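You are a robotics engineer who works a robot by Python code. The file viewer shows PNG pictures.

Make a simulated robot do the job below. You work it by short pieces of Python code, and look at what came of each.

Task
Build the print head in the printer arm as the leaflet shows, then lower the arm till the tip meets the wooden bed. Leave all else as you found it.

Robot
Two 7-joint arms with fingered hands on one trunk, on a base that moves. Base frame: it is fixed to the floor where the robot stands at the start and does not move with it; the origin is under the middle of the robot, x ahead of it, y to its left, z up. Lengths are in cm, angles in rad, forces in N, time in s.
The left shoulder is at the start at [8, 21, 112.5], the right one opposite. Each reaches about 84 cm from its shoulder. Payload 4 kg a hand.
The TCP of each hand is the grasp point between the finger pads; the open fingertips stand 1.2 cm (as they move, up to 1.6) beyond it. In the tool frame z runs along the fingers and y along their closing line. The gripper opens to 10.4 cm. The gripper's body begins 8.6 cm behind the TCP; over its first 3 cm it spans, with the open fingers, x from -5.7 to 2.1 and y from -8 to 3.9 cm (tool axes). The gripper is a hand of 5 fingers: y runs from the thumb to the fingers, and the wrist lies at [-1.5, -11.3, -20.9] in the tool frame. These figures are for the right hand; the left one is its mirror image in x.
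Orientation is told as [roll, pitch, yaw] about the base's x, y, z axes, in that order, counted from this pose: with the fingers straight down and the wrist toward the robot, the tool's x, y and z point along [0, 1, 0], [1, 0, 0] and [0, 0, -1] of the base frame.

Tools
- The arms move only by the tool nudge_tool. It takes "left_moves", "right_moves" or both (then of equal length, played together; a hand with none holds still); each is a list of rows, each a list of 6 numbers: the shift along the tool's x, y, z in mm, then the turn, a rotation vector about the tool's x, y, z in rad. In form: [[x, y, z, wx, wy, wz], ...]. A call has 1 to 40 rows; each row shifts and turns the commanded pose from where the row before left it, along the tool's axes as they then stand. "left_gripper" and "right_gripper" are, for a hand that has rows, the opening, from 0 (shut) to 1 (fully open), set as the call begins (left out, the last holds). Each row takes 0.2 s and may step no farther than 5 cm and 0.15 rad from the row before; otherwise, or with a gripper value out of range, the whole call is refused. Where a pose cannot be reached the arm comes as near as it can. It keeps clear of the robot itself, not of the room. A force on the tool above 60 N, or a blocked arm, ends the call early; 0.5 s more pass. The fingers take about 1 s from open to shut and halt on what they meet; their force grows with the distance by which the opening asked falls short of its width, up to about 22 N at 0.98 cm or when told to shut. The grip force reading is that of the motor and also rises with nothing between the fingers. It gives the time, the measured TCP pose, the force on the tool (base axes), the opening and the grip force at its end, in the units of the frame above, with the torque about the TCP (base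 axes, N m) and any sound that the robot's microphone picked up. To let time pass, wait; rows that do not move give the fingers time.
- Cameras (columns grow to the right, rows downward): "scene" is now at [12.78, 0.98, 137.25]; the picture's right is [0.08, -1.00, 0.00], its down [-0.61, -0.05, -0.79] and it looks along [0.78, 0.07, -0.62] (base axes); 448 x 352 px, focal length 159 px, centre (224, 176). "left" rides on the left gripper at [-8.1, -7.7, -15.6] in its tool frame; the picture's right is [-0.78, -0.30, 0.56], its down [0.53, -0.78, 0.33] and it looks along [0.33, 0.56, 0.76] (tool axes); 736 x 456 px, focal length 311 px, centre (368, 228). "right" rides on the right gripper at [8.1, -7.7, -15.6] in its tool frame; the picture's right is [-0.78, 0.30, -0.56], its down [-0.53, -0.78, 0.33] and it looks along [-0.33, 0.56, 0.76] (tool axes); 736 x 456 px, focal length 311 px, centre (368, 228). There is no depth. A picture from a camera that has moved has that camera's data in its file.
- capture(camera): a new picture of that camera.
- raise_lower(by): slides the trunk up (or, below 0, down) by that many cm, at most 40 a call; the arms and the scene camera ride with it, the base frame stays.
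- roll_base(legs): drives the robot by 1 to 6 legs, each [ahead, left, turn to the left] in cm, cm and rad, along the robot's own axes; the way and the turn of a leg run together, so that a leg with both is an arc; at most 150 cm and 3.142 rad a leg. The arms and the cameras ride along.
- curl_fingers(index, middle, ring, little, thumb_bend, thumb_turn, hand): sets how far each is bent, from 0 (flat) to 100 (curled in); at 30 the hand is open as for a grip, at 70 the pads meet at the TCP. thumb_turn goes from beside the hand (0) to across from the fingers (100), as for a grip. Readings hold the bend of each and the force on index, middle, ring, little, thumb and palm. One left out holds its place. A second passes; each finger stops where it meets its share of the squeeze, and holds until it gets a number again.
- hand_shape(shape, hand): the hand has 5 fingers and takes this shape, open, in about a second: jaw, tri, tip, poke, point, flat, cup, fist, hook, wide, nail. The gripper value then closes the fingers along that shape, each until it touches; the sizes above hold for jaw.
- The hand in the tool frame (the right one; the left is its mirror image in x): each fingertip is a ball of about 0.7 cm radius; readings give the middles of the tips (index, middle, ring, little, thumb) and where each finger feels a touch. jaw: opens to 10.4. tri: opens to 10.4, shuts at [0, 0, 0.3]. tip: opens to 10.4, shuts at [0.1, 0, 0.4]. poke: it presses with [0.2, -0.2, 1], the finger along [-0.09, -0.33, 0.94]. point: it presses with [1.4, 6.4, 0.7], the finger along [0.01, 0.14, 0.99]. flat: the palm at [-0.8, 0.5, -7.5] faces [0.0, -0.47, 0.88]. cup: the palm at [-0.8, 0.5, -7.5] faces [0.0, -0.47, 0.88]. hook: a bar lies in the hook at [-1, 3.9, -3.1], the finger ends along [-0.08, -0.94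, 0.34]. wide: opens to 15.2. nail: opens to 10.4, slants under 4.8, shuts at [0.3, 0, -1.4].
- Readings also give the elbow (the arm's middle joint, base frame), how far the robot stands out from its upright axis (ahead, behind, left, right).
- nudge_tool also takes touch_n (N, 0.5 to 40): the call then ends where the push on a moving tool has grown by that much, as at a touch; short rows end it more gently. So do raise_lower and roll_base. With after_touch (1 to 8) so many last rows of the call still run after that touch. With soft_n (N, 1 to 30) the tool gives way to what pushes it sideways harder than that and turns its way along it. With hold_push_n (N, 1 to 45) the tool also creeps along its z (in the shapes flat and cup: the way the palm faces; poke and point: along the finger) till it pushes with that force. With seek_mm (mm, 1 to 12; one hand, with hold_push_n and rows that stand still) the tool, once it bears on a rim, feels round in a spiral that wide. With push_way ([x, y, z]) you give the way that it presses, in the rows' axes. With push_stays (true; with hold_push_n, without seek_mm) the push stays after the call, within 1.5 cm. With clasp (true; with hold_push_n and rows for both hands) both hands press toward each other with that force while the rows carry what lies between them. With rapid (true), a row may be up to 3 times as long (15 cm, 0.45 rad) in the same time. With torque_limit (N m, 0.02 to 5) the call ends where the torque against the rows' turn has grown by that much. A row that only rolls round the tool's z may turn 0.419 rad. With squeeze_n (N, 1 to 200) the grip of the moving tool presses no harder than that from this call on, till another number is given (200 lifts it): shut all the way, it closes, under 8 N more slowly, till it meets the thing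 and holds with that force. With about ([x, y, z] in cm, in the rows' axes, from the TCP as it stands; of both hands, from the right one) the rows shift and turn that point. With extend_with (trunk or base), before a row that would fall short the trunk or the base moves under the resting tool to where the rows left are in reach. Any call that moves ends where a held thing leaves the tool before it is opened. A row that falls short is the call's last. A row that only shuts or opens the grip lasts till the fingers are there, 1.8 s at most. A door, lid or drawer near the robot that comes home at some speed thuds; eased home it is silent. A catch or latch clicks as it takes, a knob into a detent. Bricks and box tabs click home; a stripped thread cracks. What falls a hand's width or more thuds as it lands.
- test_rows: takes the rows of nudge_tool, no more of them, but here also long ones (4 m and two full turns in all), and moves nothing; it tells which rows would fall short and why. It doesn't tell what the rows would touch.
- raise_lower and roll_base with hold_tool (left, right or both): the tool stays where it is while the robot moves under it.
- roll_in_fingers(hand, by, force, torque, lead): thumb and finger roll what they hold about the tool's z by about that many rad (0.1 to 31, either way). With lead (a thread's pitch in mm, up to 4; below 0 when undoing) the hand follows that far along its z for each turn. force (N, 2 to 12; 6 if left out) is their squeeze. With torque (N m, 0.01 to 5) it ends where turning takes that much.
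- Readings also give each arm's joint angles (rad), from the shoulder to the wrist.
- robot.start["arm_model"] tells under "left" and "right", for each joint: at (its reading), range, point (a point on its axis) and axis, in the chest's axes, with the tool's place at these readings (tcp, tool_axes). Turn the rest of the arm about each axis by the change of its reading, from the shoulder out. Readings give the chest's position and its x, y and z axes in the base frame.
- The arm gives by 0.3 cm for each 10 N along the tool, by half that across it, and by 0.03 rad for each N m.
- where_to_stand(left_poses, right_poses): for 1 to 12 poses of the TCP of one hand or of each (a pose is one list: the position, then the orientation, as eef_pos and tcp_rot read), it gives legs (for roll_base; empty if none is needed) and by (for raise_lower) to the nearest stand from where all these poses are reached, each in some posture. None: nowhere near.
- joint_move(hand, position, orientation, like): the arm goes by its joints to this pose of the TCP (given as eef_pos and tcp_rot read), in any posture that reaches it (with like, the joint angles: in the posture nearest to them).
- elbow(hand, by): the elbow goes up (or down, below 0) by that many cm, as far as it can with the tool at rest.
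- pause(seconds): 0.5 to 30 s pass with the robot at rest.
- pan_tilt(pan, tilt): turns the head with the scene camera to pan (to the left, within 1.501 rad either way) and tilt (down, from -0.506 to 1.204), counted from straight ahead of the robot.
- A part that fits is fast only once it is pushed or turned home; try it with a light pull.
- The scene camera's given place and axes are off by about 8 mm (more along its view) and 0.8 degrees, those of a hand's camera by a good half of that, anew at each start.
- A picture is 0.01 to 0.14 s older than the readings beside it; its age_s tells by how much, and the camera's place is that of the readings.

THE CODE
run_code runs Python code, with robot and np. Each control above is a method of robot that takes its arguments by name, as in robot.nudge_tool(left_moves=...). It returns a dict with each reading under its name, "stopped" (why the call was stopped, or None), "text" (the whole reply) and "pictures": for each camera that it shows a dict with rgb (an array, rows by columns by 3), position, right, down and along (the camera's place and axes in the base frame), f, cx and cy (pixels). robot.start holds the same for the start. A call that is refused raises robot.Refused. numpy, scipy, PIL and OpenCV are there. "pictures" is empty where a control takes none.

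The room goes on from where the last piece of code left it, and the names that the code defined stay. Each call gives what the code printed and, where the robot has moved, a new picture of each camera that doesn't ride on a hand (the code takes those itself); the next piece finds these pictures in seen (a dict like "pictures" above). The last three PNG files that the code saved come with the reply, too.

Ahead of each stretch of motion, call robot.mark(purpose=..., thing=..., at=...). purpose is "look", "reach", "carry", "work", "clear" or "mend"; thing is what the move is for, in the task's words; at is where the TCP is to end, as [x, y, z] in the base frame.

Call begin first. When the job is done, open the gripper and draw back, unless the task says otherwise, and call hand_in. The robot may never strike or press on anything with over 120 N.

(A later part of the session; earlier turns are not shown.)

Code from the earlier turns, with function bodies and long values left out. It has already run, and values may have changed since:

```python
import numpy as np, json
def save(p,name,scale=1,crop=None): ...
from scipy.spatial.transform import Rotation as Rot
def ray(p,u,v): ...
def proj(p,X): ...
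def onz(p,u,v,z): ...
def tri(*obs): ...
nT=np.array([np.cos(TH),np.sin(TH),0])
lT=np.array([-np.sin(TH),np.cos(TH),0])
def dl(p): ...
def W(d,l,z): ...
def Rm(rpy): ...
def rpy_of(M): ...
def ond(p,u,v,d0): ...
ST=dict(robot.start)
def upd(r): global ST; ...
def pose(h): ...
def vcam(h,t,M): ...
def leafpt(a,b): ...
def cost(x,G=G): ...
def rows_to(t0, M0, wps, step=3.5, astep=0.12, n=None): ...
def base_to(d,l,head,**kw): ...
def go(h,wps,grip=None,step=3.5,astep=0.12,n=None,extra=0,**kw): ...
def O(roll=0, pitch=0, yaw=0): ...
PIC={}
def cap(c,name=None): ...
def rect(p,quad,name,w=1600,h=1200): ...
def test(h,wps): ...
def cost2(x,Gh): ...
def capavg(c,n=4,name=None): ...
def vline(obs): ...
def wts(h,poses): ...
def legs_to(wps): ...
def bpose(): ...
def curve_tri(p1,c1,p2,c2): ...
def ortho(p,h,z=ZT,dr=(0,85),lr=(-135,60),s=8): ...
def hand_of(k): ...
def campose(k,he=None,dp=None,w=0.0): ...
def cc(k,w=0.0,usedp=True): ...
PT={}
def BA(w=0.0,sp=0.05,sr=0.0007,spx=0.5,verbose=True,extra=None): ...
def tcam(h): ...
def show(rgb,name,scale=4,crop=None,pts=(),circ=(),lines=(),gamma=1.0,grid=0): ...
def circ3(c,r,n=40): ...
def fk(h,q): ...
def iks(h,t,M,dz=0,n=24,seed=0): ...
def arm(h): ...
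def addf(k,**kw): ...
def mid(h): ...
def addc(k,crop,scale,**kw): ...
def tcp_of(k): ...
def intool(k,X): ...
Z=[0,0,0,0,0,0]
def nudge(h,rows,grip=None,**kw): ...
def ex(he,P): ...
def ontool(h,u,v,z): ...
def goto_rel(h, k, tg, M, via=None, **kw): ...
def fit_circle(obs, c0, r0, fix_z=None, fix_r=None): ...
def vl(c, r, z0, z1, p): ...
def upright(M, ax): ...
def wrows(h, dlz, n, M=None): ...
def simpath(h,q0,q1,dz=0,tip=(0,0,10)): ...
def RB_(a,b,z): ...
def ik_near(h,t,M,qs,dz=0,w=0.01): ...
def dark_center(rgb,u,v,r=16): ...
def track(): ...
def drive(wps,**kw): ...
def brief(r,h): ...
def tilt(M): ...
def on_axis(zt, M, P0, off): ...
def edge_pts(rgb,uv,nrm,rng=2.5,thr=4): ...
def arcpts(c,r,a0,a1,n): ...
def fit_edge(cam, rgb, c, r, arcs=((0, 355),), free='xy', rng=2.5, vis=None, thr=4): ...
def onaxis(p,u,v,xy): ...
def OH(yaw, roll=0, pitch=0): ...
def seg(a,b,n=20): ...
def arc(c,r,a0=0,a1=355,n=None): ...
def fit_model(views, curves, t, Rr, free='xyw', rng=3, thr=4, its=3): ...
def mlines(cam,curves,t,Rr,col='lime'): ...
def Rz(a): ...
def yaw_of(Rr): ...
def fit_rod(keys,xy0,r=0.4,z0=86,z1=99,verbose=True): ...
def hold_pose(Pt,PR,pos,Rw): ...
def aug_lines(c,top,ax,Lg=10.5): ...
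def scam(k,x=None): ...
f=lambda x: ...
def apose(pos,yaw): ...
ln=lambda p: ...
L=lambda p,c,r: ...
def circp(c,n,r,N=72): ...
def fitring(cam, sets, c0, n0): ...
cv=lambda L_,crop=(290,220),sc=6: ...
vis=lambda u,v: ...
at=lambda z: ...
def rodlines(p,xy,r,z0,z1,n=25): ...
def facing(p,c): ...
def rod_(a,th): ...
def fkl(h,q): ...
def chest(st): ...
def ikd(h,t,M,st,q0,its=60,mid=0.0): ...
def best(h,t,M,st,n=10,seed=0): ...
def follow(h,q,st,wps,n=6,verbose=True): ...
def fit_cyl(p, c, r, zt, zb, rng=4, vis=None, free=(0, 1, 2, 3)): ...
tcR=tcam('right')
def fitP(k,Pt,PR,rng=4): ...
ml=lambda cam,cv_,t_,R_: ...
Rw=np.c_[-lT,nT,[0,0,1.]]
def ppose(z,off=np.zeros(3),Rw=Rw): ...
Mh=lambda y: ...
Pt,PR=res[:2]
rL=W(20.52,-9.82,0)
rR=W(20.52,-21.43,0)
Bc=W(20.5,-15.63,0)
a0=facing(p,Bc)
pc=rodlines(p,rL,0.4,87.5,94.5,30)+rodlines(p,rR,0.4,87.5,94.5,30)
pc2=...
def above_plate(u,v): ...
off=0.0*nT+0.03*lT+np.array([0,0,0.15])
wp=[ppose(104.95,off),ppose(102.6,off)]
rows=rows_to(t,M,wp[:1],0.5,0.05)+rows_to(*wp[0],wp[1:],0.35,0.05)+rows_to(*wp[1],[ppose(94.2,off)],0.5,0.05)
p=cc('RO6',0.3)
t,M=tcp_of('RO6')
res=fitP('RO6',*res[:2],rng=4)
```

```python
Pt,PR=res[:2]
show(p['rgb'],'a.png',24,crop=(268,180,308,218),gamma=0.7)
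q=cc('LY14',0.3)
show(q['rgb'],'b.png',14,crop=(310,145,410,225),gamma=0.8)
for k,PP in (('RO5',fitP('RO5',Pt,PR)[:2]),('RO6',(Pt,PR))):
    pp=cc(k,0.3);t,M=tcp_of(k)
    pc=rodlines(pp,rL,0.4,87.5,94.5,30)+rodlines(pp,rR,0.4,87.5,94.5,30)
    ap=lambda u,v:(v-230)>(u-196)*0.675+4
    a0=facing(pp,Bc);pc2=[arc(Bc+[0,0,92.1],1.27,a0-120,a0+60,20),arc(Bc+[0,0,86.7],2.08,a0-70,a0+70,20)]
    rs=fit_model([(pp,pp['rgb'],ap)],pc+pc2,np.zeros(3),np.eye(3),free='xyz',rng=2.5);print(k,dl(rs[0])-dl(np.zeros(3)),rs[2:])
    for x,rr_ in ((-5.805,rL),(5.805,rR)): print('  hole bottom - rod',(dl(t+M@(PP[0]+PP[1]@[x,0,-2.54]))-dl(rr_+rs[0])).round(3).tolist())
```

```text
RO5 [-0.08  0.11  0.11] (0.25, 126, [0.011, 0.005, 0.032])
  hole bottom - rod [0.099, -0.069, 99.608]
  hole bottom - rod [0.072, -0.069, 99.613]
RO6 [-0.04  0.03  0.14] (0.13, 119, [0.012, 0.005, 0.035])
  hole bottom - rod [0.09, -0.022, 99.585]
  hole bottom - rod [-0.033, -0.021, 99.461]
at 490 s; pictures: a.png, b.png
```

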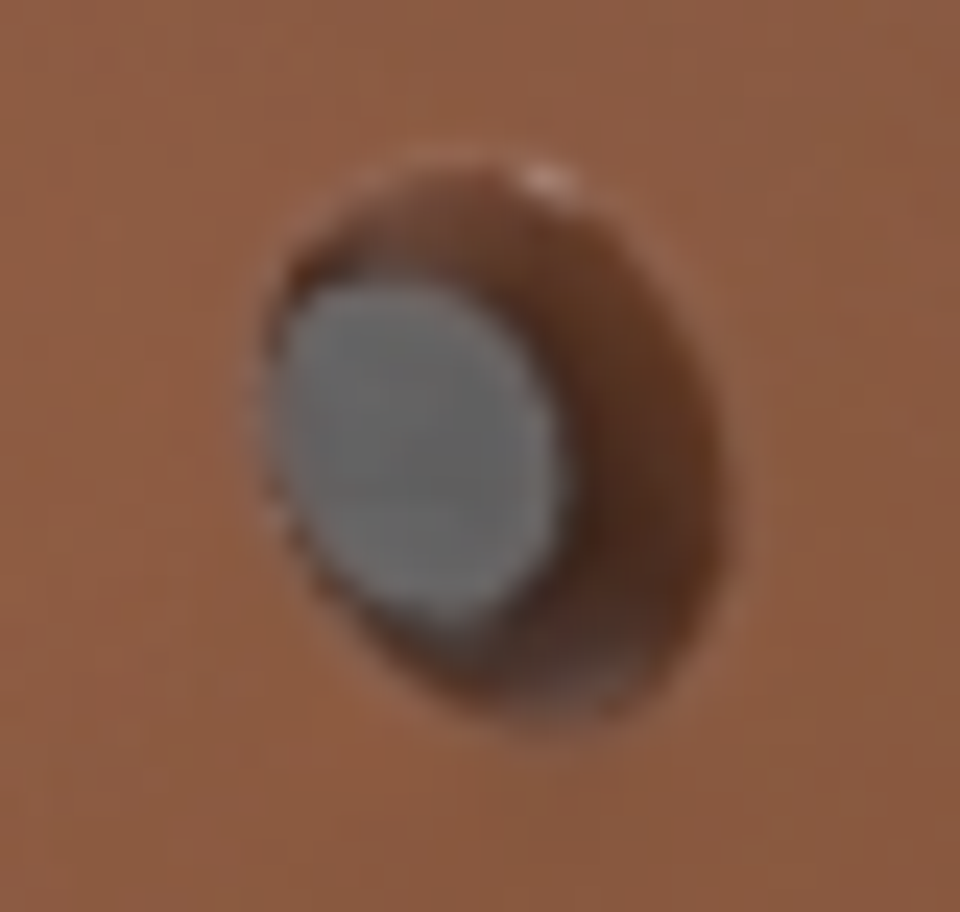

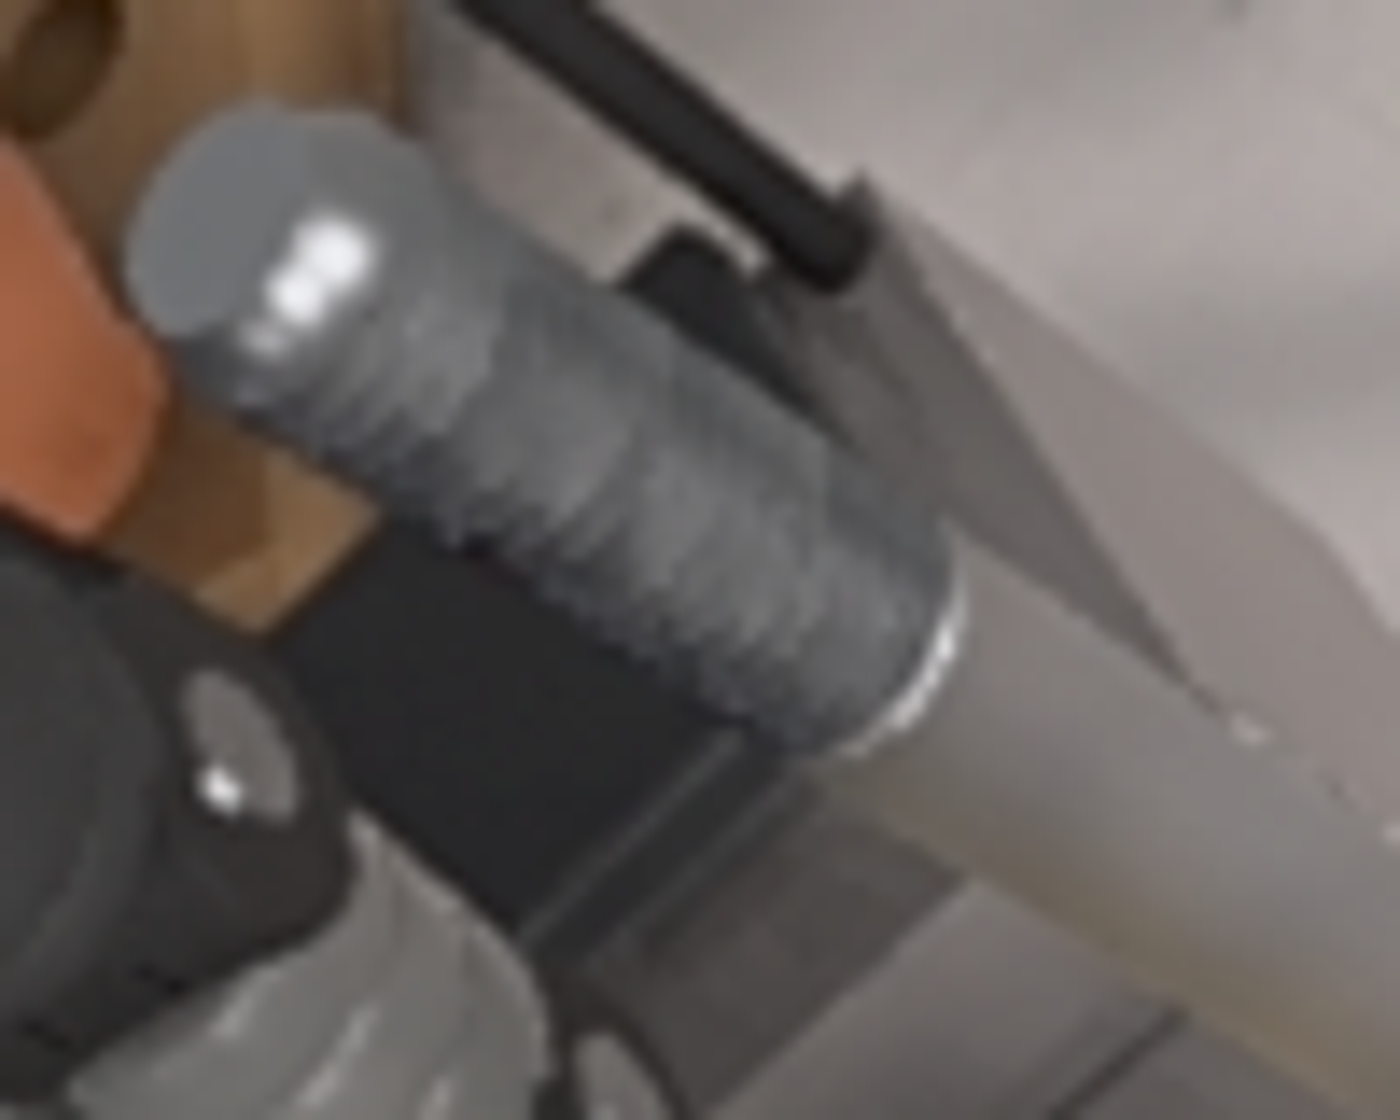

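```python
t,M=tcp_of('RO6');off=rs[0]-0.025*nT
Rw2=Rot.from_euler('z',0.003).as_matrix()@Rw
wp=[ppose(102.3,off,Rw2),ppose(101.2,off,Rw2),ppose(94.2,off,Rw2)]
rows=rows_to(t,M,wp[:1],0.5,0.05)+[Z]+rows_to(*wp[0],wp[1:2],0.28,0.05)+rows_to(*wp[1],wp[2:],0.5,0.05)
r=nudge('right',rows,touch_n=7)
capavg('right',4,'RO7');p=cc('RO7',0.3);t,M=tcp_of('RO7')
res=fitP('RO7',Pt,PR,rng=4);print(res[0],Rot.from_matrix(res[1]@PR.T).as_rotvec(),res[2:]);print(dl(t+M@res[0]),Rot.from_matrix(Rw.T@M@res[1]).as_rotvec().round(3).tolist())
show(p['rgb'],'b.png',2)
```

```text
right stop: stopped in row 20 (right hand): the force on the tool changed by as mu | dlz [ 20.66 -16.78  93.66] rot [-0.301, 0.006, 0.002] F [-1.2, 0.1, -0.1] M [0.05, -0.04, -0.07] open 4.13 grip 20.2 t 494.9
   right_touch : [[0.91, 2.24, 0.4], [-0.89, 2.32, 0.35], None, None, [-0.07, -2.66, 0.32]]
[ 0.9  -0.24 -1.41] [ 0.   -0.   -0.01] (0.13, 188, [0.004, 0.005, 0.009, 0.001, 0.001, 0.0])
[ 20.46 -15.45  94.84] [-0.004, -0.005, 0.007]
at 495 s; pictures: scene, b.png
```

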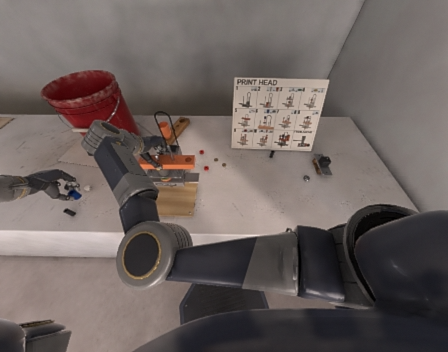

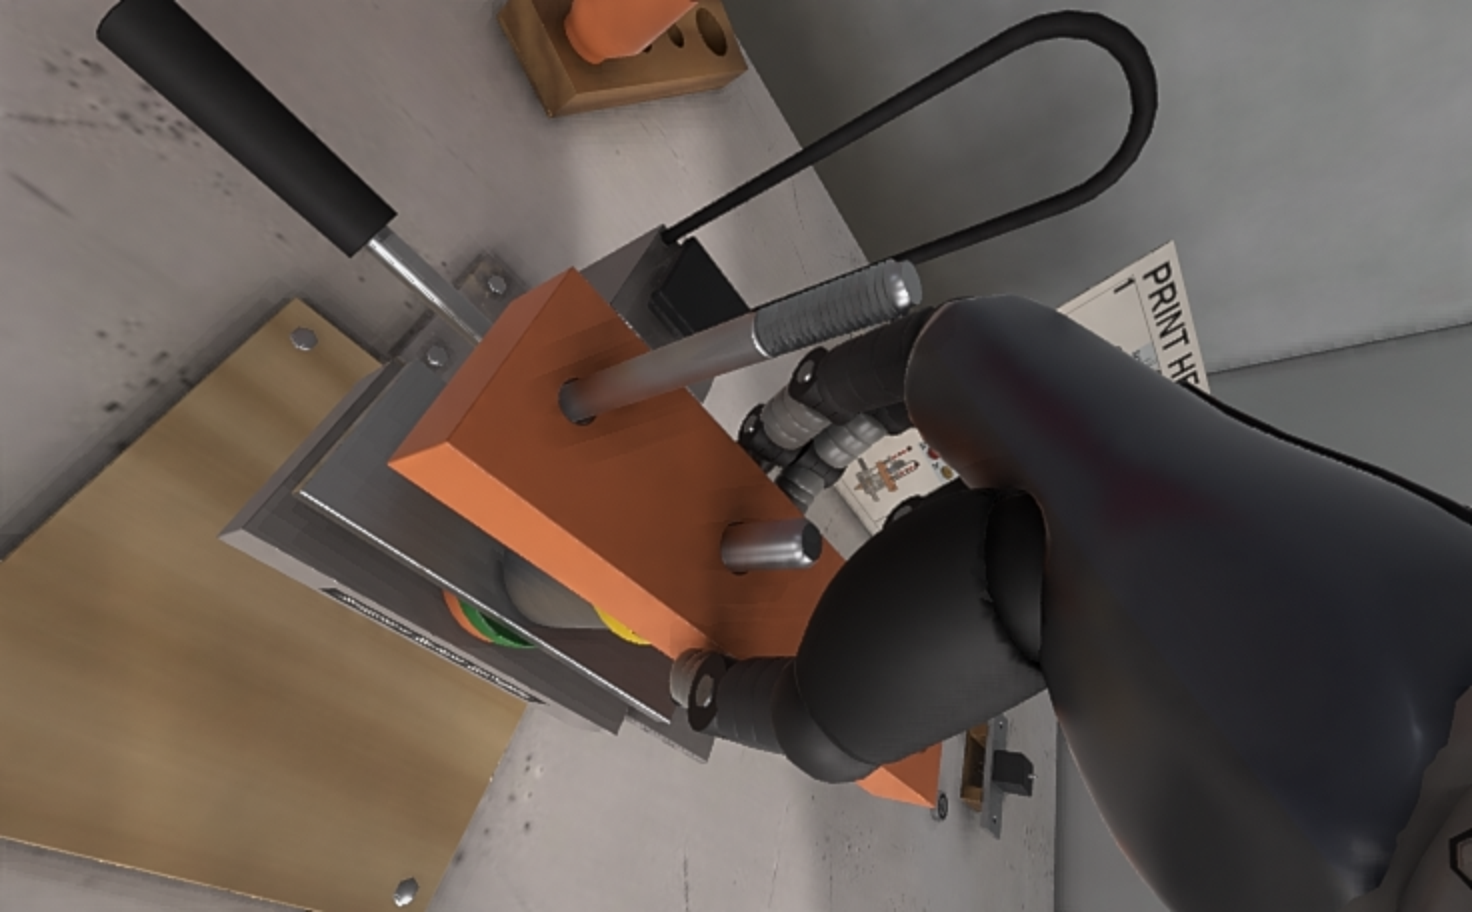

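```python
t,M=pose('right')
robot.mark(purpose='clear',thing='orange plate',at=[float(x) for x in t+[0,0,11.3]])
r=nudge('right',[Z,Z]+wrows('right',[0,0,11.3],4),grip=0.62)
capavg('right',4,'RO8')
p0=cc('RO0',0.3)
cbg=onz(p0,310+222/8,85+818/8,71.0);print(dl(cbg),dl(PT['bear']))
Mb=OH(-0.2,-0.01,-0.012)
wps=[(W(21,-34,104),OH(0,-0.15)),(W(26,-66,90),OH(-0.15,-0.03)),(W(29.4,-83,79),Mb),(W(29.6,-84.2,74.5),Mb)]
r=test('right',wps)
robot.mark(purpose='reach',thing='bearing',at=[float(x) for x in W(29.6,-84.2,71.2)])
r=go('right',wps,step=4,grip=0.46,extra=1)
capavg('right',4,'RB0')
show(PIC['RO8']['rgb'],'a.png',2);show(PIC['RB0']['rgb'],'b.png',2)
```

```text
right stop:  | dlz [ 21.01 -16.81 105.01] rot [-0.301, 0.007, 0.004] F [-0.2, 0.0, -0.1] M [0.03, -0.02, 0.01] open 6.38 grip 0.2 t 497.6
[ 29.61 -84.23  71.  ] [ 29.57 -84.18  71.08]
every row is in reach
right fingertips at the last pose, as now bent (base frame): [[105.6, -50.1, 73.6], [105.9, -51.9, 73.7], [101.5, -54.2, 79.6], [101.6, -55.3, 80.3], [97.9, -52.3, 73.7]]
right stop:  | dlz [ 29.23 -84.12  73.99] rot [-0.004, -0.002, -0.2] F [-0.2, -0.2, -0.4] M [-0.01, -0.01, 0.02] open 4.81 grip 0.0 t 503.2
at 503 s; pictures: scene, a.png, b.png
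```

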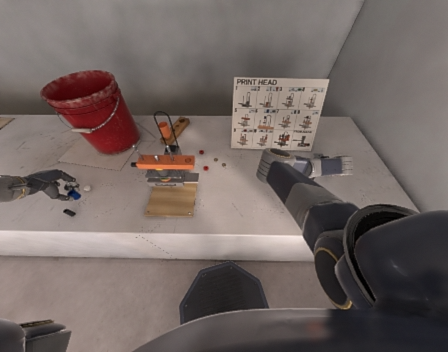

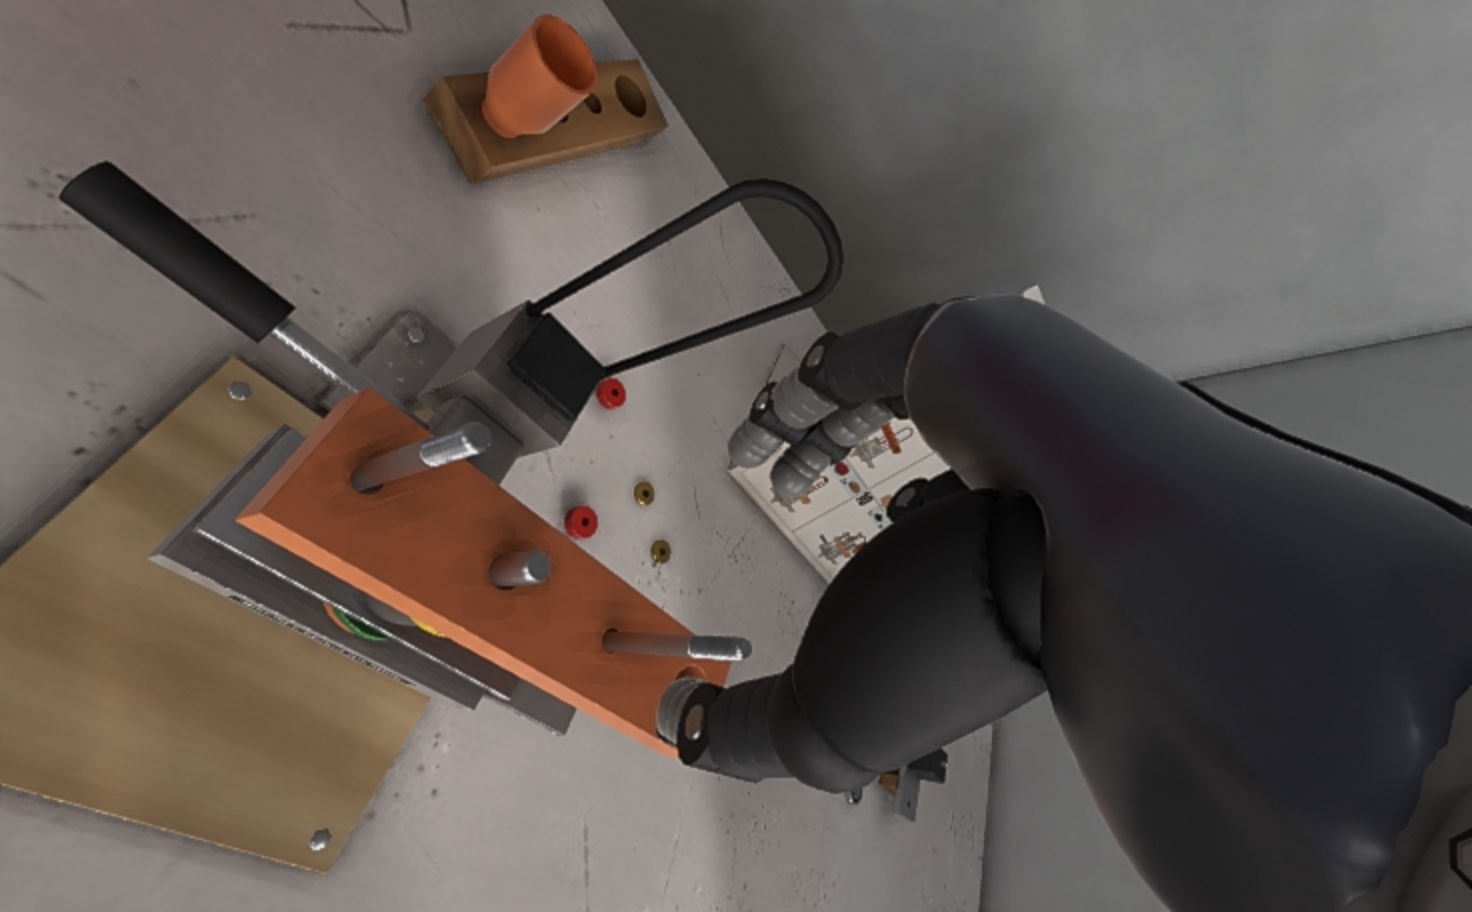

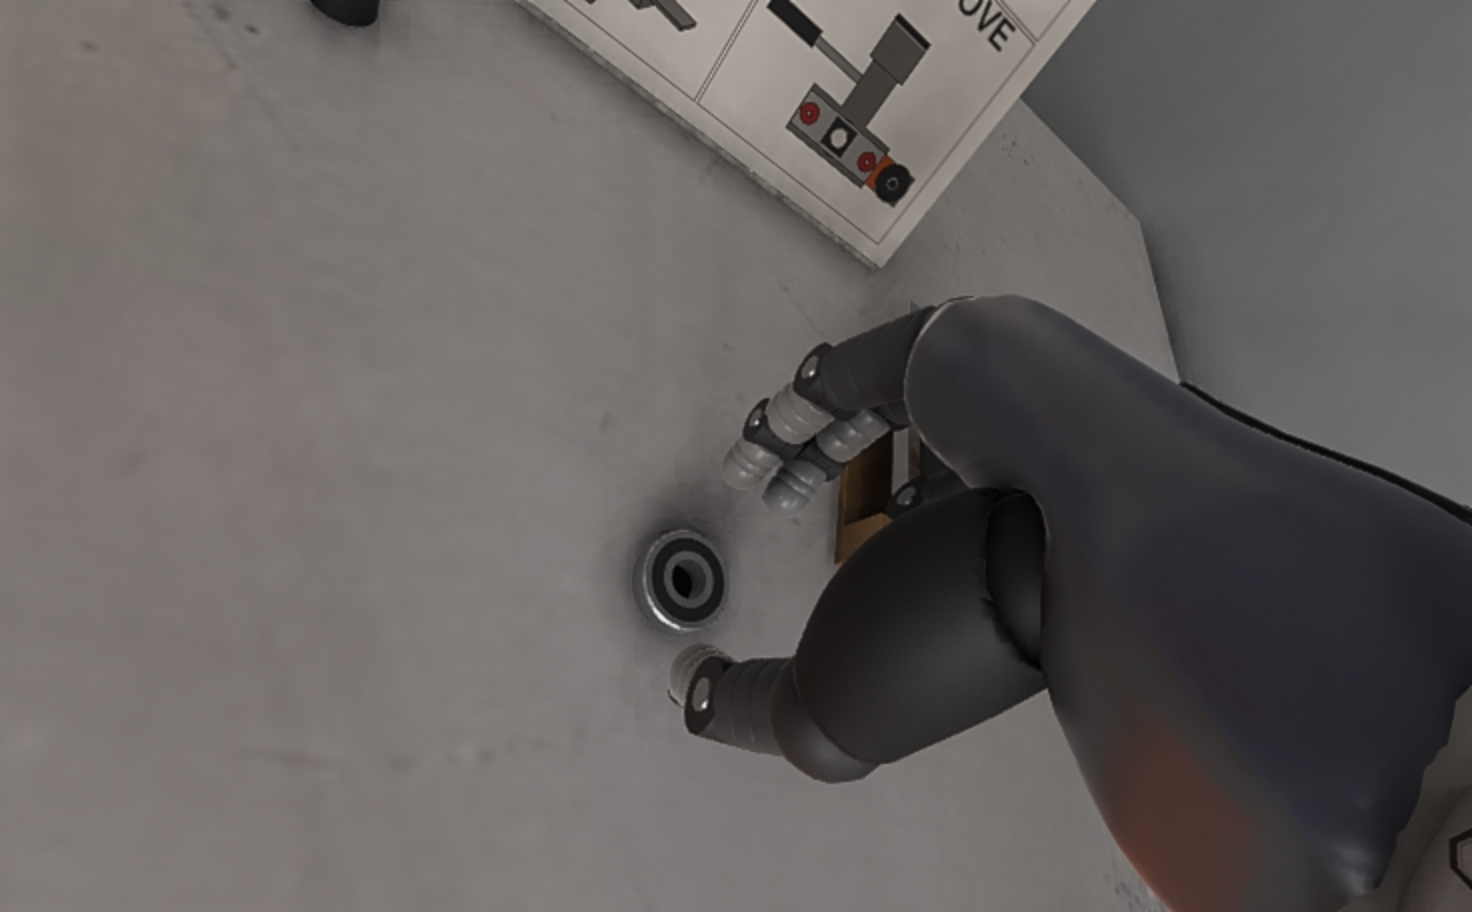

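```python
p=cc('RB0',0.3)
X=tri((p0,310+222/8,85+818/8),(p,344,289.5));print(dl(X[0]),X[1])
c0=onz(p,344,289.5,71.05)
for r_ in (0.55,0.85,1.3):
    a=fit_edge(p,p['rgb'],c0,r_,free='xyr',rng=1.5);print(dl(a[0]),a[1:4])
cb=a[0]
show(p['rgb'],'a.png',16,crop=(308,258,372,322),gamma=0.7,lines=[L(p,cb,1.55),(L(p,np.r_[cb[:2],70.12],1.55),'cyan'),(L(p,np.r_[cb[:2],70.12],.55),'cyan'),L(p,cb,.55)])
show(p['rgb'],'b.png',16,crop=(308,258,372,322),gamma=0.7)
print(ST['right_fingertips'])
```

```text
[ 29.45 -83.99  71.31] [0.0, 0.0]
[ 29.56 -84.17  71.05] (np.float64(0.6341883592599359), 0.12237980481603639, 71)
[ 29.56 -84.17  71.05] (np.float64(0.9127776235890758), 0.11749539155628529, 71)
[ 29.56 -84.17  71.05] (np.float64(1.3384252499253606), 0.12045919448351444, 71)
[[0.81, 3.14, 0.38], [-0.95, 3.14, 0.36], [-2.5, -0.71, -5.48], [-3.59, -0.85, -6.02], [0.04, -3.12, 0.27]]
at 503 s; pictures: a.png, b.png
```

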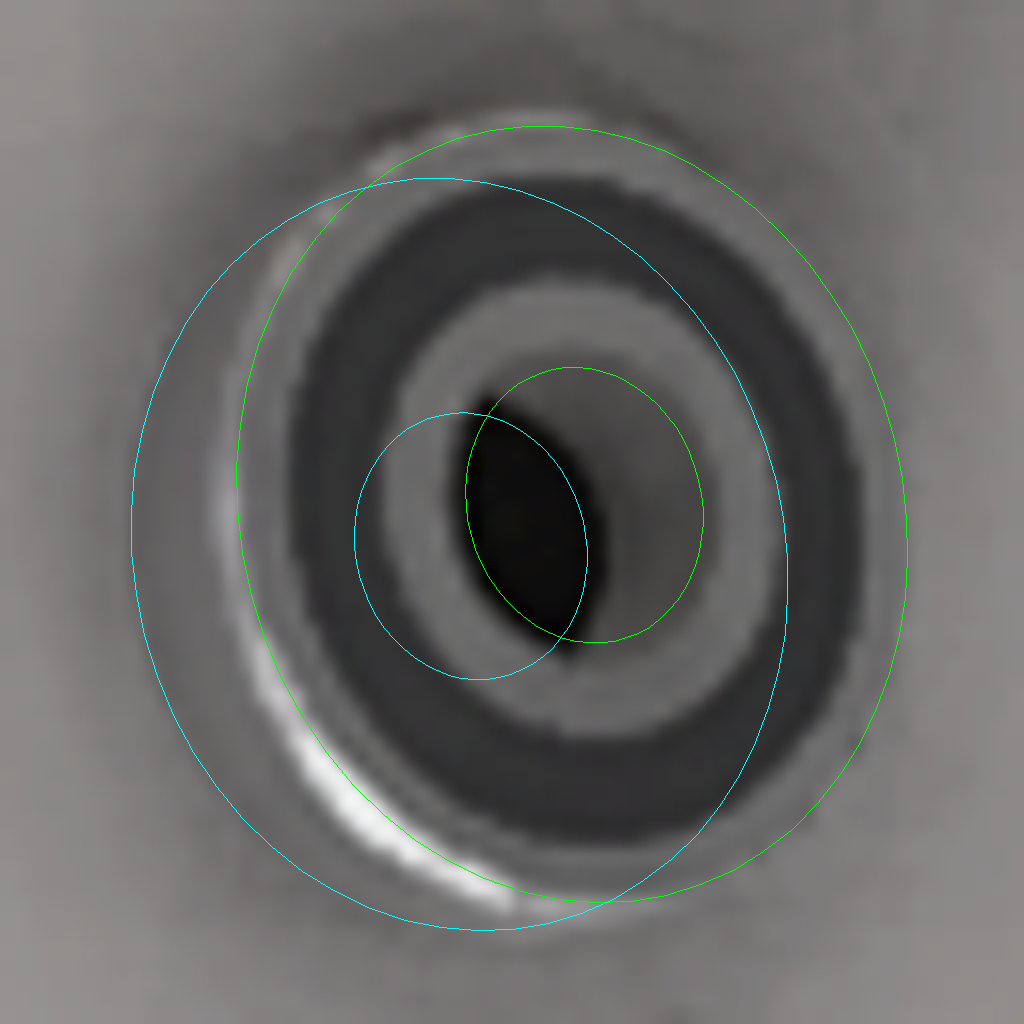

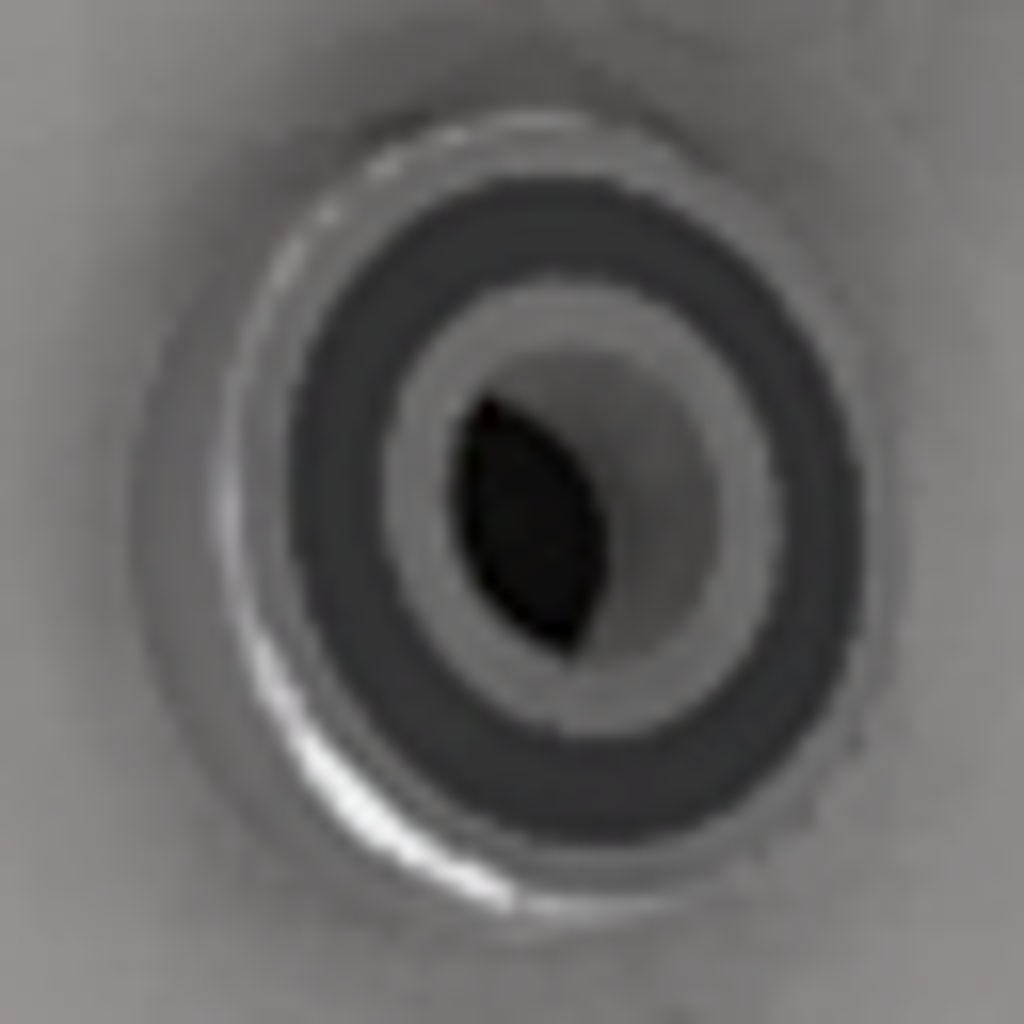

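```python
t,M=tcp_of('RB0');Mg=OH(-0.2,-0.01,-0.007)
tg=np.r_[cb[:2],70.95]-Mg@np.array([0,-0.12,0.37]);print(dl(tg),dl(t))
rows=rows_to(t,M,[(np.r_[tg[:2],72.6],Mg)],1.0,0.1)+rows_to(np.r_[tg[:2],72.6],Mg,[(np.r_[tg[:2],71.6],Mg)],0.5,0.1)
r=nudge('right',rows,grip=0.42)
r=nudge('right',[[0,0,1.5,0,0,0],Z,Z],hold_push_n=5)
print(ST['right_fingertips'], ST['right_finger forces'])
capavg('right',3,'RB1');show(PIC['RB1']['rgb'],'a.png',7,crop=(300,215,440,345))
```

```text
[ 29.67 -84.19  71.32] [ 29.29 -84.09  74.01]
right stop:  | dlz [ 29.59 -84.19  71.59] rot [-0.012, -0.01, -0.201] F [-0.7, -0.6, 0.4] M [-0.03, 0.02, -0.02] open 4.36 grip 0.0 t 504.4
right stop:  | dlz [ 29.52 -84.14  71.25] rot [-0.015, -0.013, -0.203] F [-0.9, -0.6, 4.1] M [-0.02, 0.11, -0.02] open 4.36 grip 0.2 t 505.2
   right_mean force : [-0.27, -0.04, 1.77]
   right_touch : [[1.31, 3.0, 1.11], None, None, None, [0.36, -3.33, 1.14]]
[[0.76, 2.96, 0.37], [-0.87, 2.91, 0.4], [-2.5, -0.71, -5.48], [-3.61, -0.8, -6.25], [-0.07, -3.05, 0.21]] [0.4, 0.0, 0.0, 0.1, 4.2, 0.0]
at 505 s; pictures: scene, a.png
```

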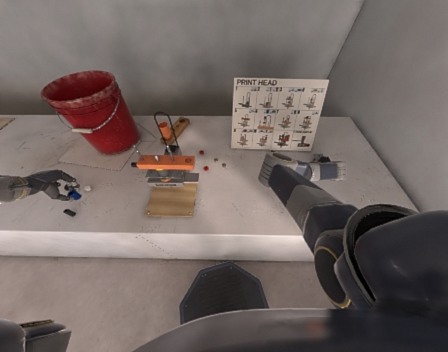

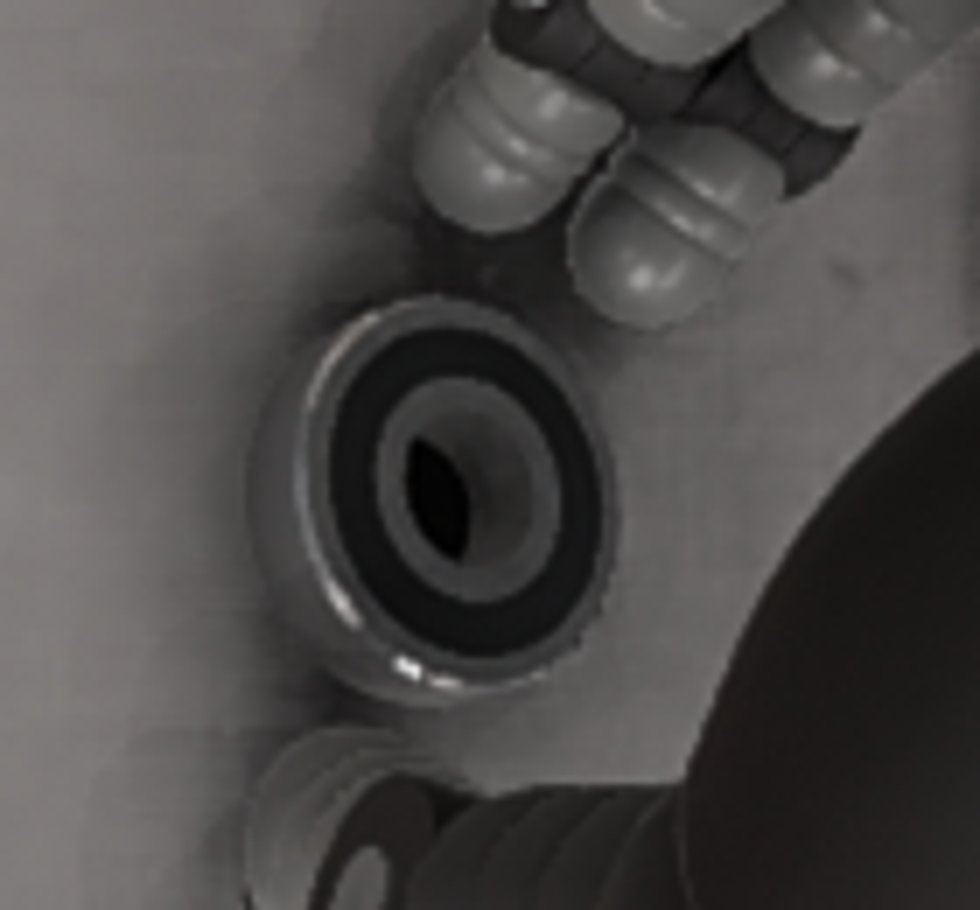

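```python
r=nudge('right',[[0,0,0,0.005,0.006,0]]+[Z]*5,grip=0,squeeze_n=7,hold_push_n=4.5)
print(ST['right_fingertips'], ST['right_finger forces'])
capavg('right',3,'RB2')
robot.mark(purpose='carry',thing='bearing',at=[float(x) for x in W(20.6,-15.6,95.7)])
r=nudge('right',wrows('right',[0,0,2.4],3))
print(ST['right_fingertips'], ST['right_finger forces'])
capavg('right',4,'RB3');show(PIC['RB2']['rgb'],'a.png',7,crop=(300,215,440,345));show(PIC['RB3']['rgb'],'b.png',7,crop=(300,215,440,345))
```

```text
right stop:  | dlz [ 29.52 -84.13  71.28] rot [-0.009, -0.004, -0.202] F [-1.3, 0.0, 4.0] M [0.02, 0.0, -0.04] open 2.25 grip 7.0 t 506.9
   right_mean force : [-0.56, 0.07, 4.95]
   right_touch : [[0.77, 1.33, 0.68], [-0.62, 1.08, 0.31], None, None, [0.1, -1.95, 0.49]]
[[0.9, 1.64, 0.37], [-0.97, 1.5, 0.37], [-2.56, -0.69, -5.85], [-3.63, -0.82, -6.62], [0.0, -2.34, 0.23]] [5.5, 2.6, 0.0, 0.1, 8.4, 0.1]
right stop:  | dlz [ 29.62 -83.95  73.5 ] rot [-0.009, -0.006, -0.202] F [0.2, 0.4, -0.9] M [0.0, 0.01, -0.03] open 2.4 grip 5.0 t 508.0
   right_touch : [[0.78, 1.25, 0.34], [-0.58, 1.08, 0.46], None, None, [0.09, -1.83, 0.25]]
[[0.93, 1.7, 0.38], [-0.92, 1.68, 0.41], [-2.54, -0.5, -6.45], [-3.71, -0.68, -7.05], [0.0, -2.34, 0.23]] [3.0, 2.4, 0.1, 0.1, 5.3, 0.0]
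at 508 s; pictures: scene, a.png, b.png
```

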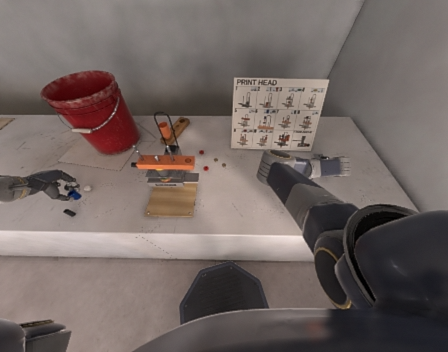

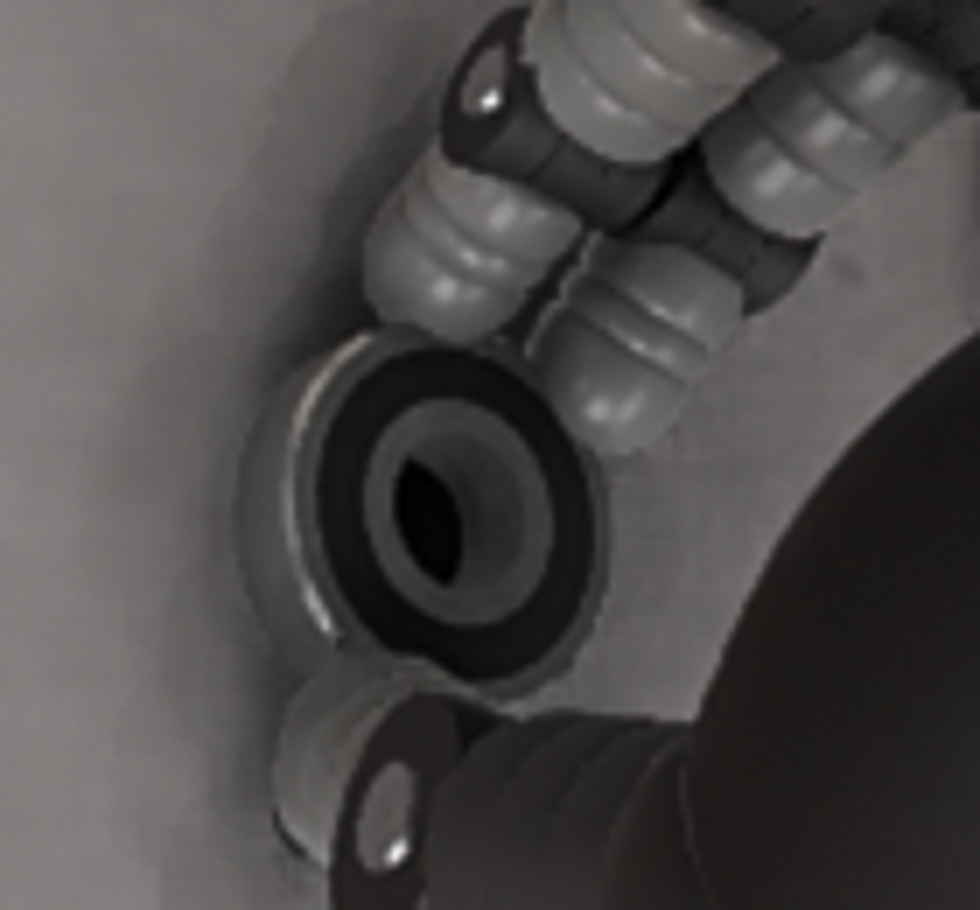

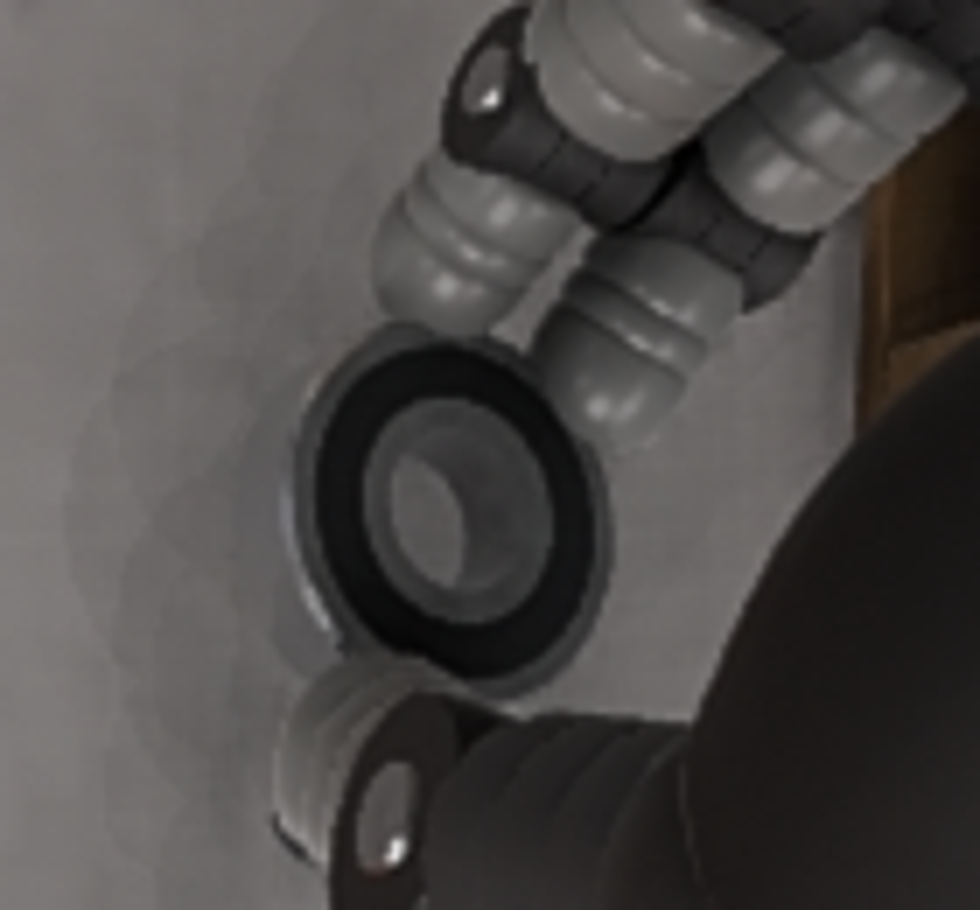

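```python
rgb=PIC['RB3']['rgb']
c0=ontool('right',300+456/7,215+512/7,0.17)
for r_ in (0.913,1.338):
    a=fit_edge(tcR,rgb,c0,r_,free='xy',rng=1.5);b=fit_edge(tcR,rgb,c0,r_,free='xyz',rng=1.5);print(a[0],a[2:4],b[0],b[2:4])
cB=a[0].copy()
p8=cc('RO8',0.3)
def fit_print(p,zr=(95.3,99.3),vis=None,extra=[],free='xy',t0=np.zeros(3)):
    cv_=rodlines(p,rL,0.4,*zr,24)+rodlines(p,rR,0.4,*zr,24)+extra
    return fit_model([(p,p['rgb'],vis)],cv_,t0,np.eye(3),free=free,rng=2.5),cv_
rs,cv_=fit_print(p8,extra=[arc(rr_+[0,0,101.93],0.3,n=16) for rr_ in (rL,rR)],free='xyz');print(dl(rs[0])-dl(np.zeros(3)),rs[2:])
a=fit_edge(p8,p8['rgb'],Bc+rs[0]+[0,0,97.0],0.4,free='xyr');print(dl(a[0]-rs[0]),a[1:4])
show(p8['rgb'],'a.png',6,crop=(165,195,390,345),gamma=0.8,lines=ml(p8,cv_,rs[0],np.eye(3))+[L(p8,a[0],a[1])])
Mp=OH(0.3,-0.008,-0.005)
at=lambda z:(Bc+[0,0,z]-Mp@cB,Mp)
wps=[(W(28,-78,84),OH(-0.15)),(W(24,-50,99),OH(0.1)),(W(21,-28,104.5),Mp),(W(20.8,-18,104.3),Mp),at(101.5),at(98.6)]
r=test('right',wps+[at(95.5)])
```

```text
[ 0.03 -0.22  0.17] (0.11943172355375833, 71) [ 0.04 -0.23  0.16] (0.12362485861778139, 71)
[ 0.03 -0.22  0.17] (0.12489819542008913, 68) [ 0.07 -0.26  0.09] (0.118378290817164, 68)
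[ 0.11  0.03 -0.05] (0.15, 64, [0.018, 0.019, 0.039])
[ 20.59 -15.6   97.  ] (np.float64(0.4621128647738605), 0.1585168086702841, 60)
every row is in reach
right fingertips at the last pose, as now bent (base frame): [[70.7, 10.9, 95.4], [71.8, 9.5, 95.4], [71.0, 6.9, 102.2], [71.7, 5.9, 102.8], [68.1, 7.7, 95.5]]
at 508 s; pictures: scene, a.png
```

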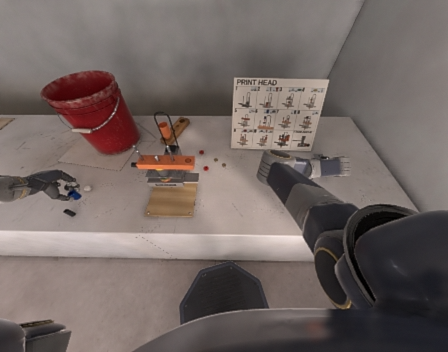

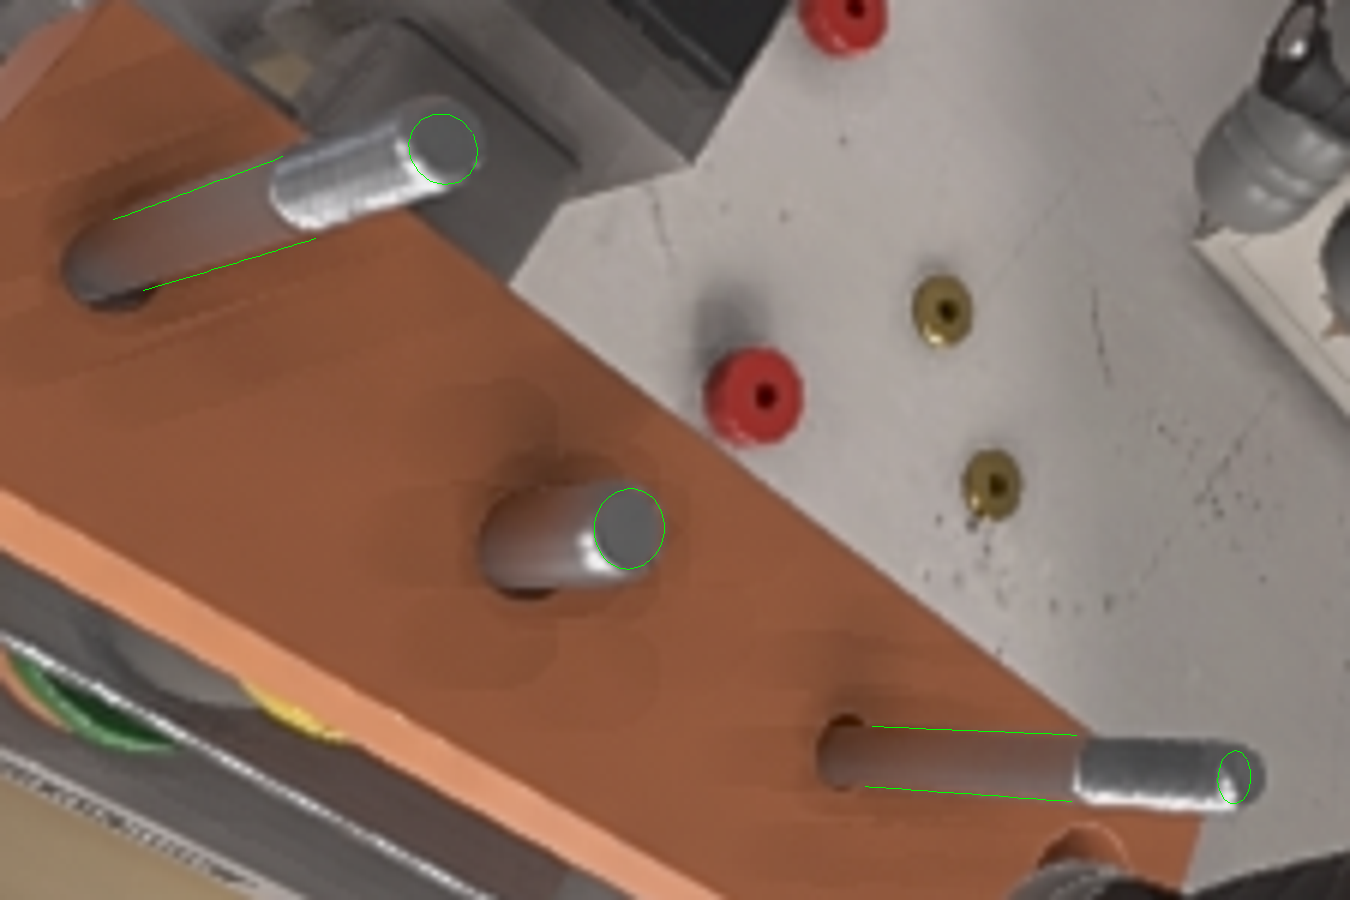

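```python
Bc=W(20.54,-15.62,0)
wps=wps[:-2]+[at(101.5),at(98.8)]
r=go('right',wps,step=4,extra=1)
capavg('right',4,'RB4');p=cc('RB4',0.3);t,M=tcp_of('RB4')
a=fit_edge(tcR,p['rgb'],cB,1.338,free='xy',rng=1.5);print(a[0],a[2:4],dl(t+M@a[0]))
show(p['rgb'],'a.png',4,crop=(220,170,480,370),gamma=0.8,lines=ml(p,rodlines(p,rL,0.4,94.7,101.9)+rodlines(p,rR,0.4,94.7,101.9)+rodlines(p,Bc,0.53,94.7,97),np.zeros(3),np.eye(3)))
show(p['rgb'],'b.png',8,crop=(300,235,420,335),gamma=0.8)
```

```text
right stop:  | dlz [ 20.59 -15.47  99.3 ] rot [-0.008, -0.001, 0.299] F [-0.6, 0.0, -1.2] M [-0.02, -0.02, 0.02] open 2.3 grip 4.7 t 513.5
   right_touch : [[0.82, 1.2, 0.41], [-0.73, 1.08, 0.42], None, None, [0.09, -1.78, 0.26]]
[ 0.02 -0.19  0.17] (0.1337081835233572, 65) [ 20.49 -15.67  99.05]
at 514 s; pictures: scene, a.png, b.png
```

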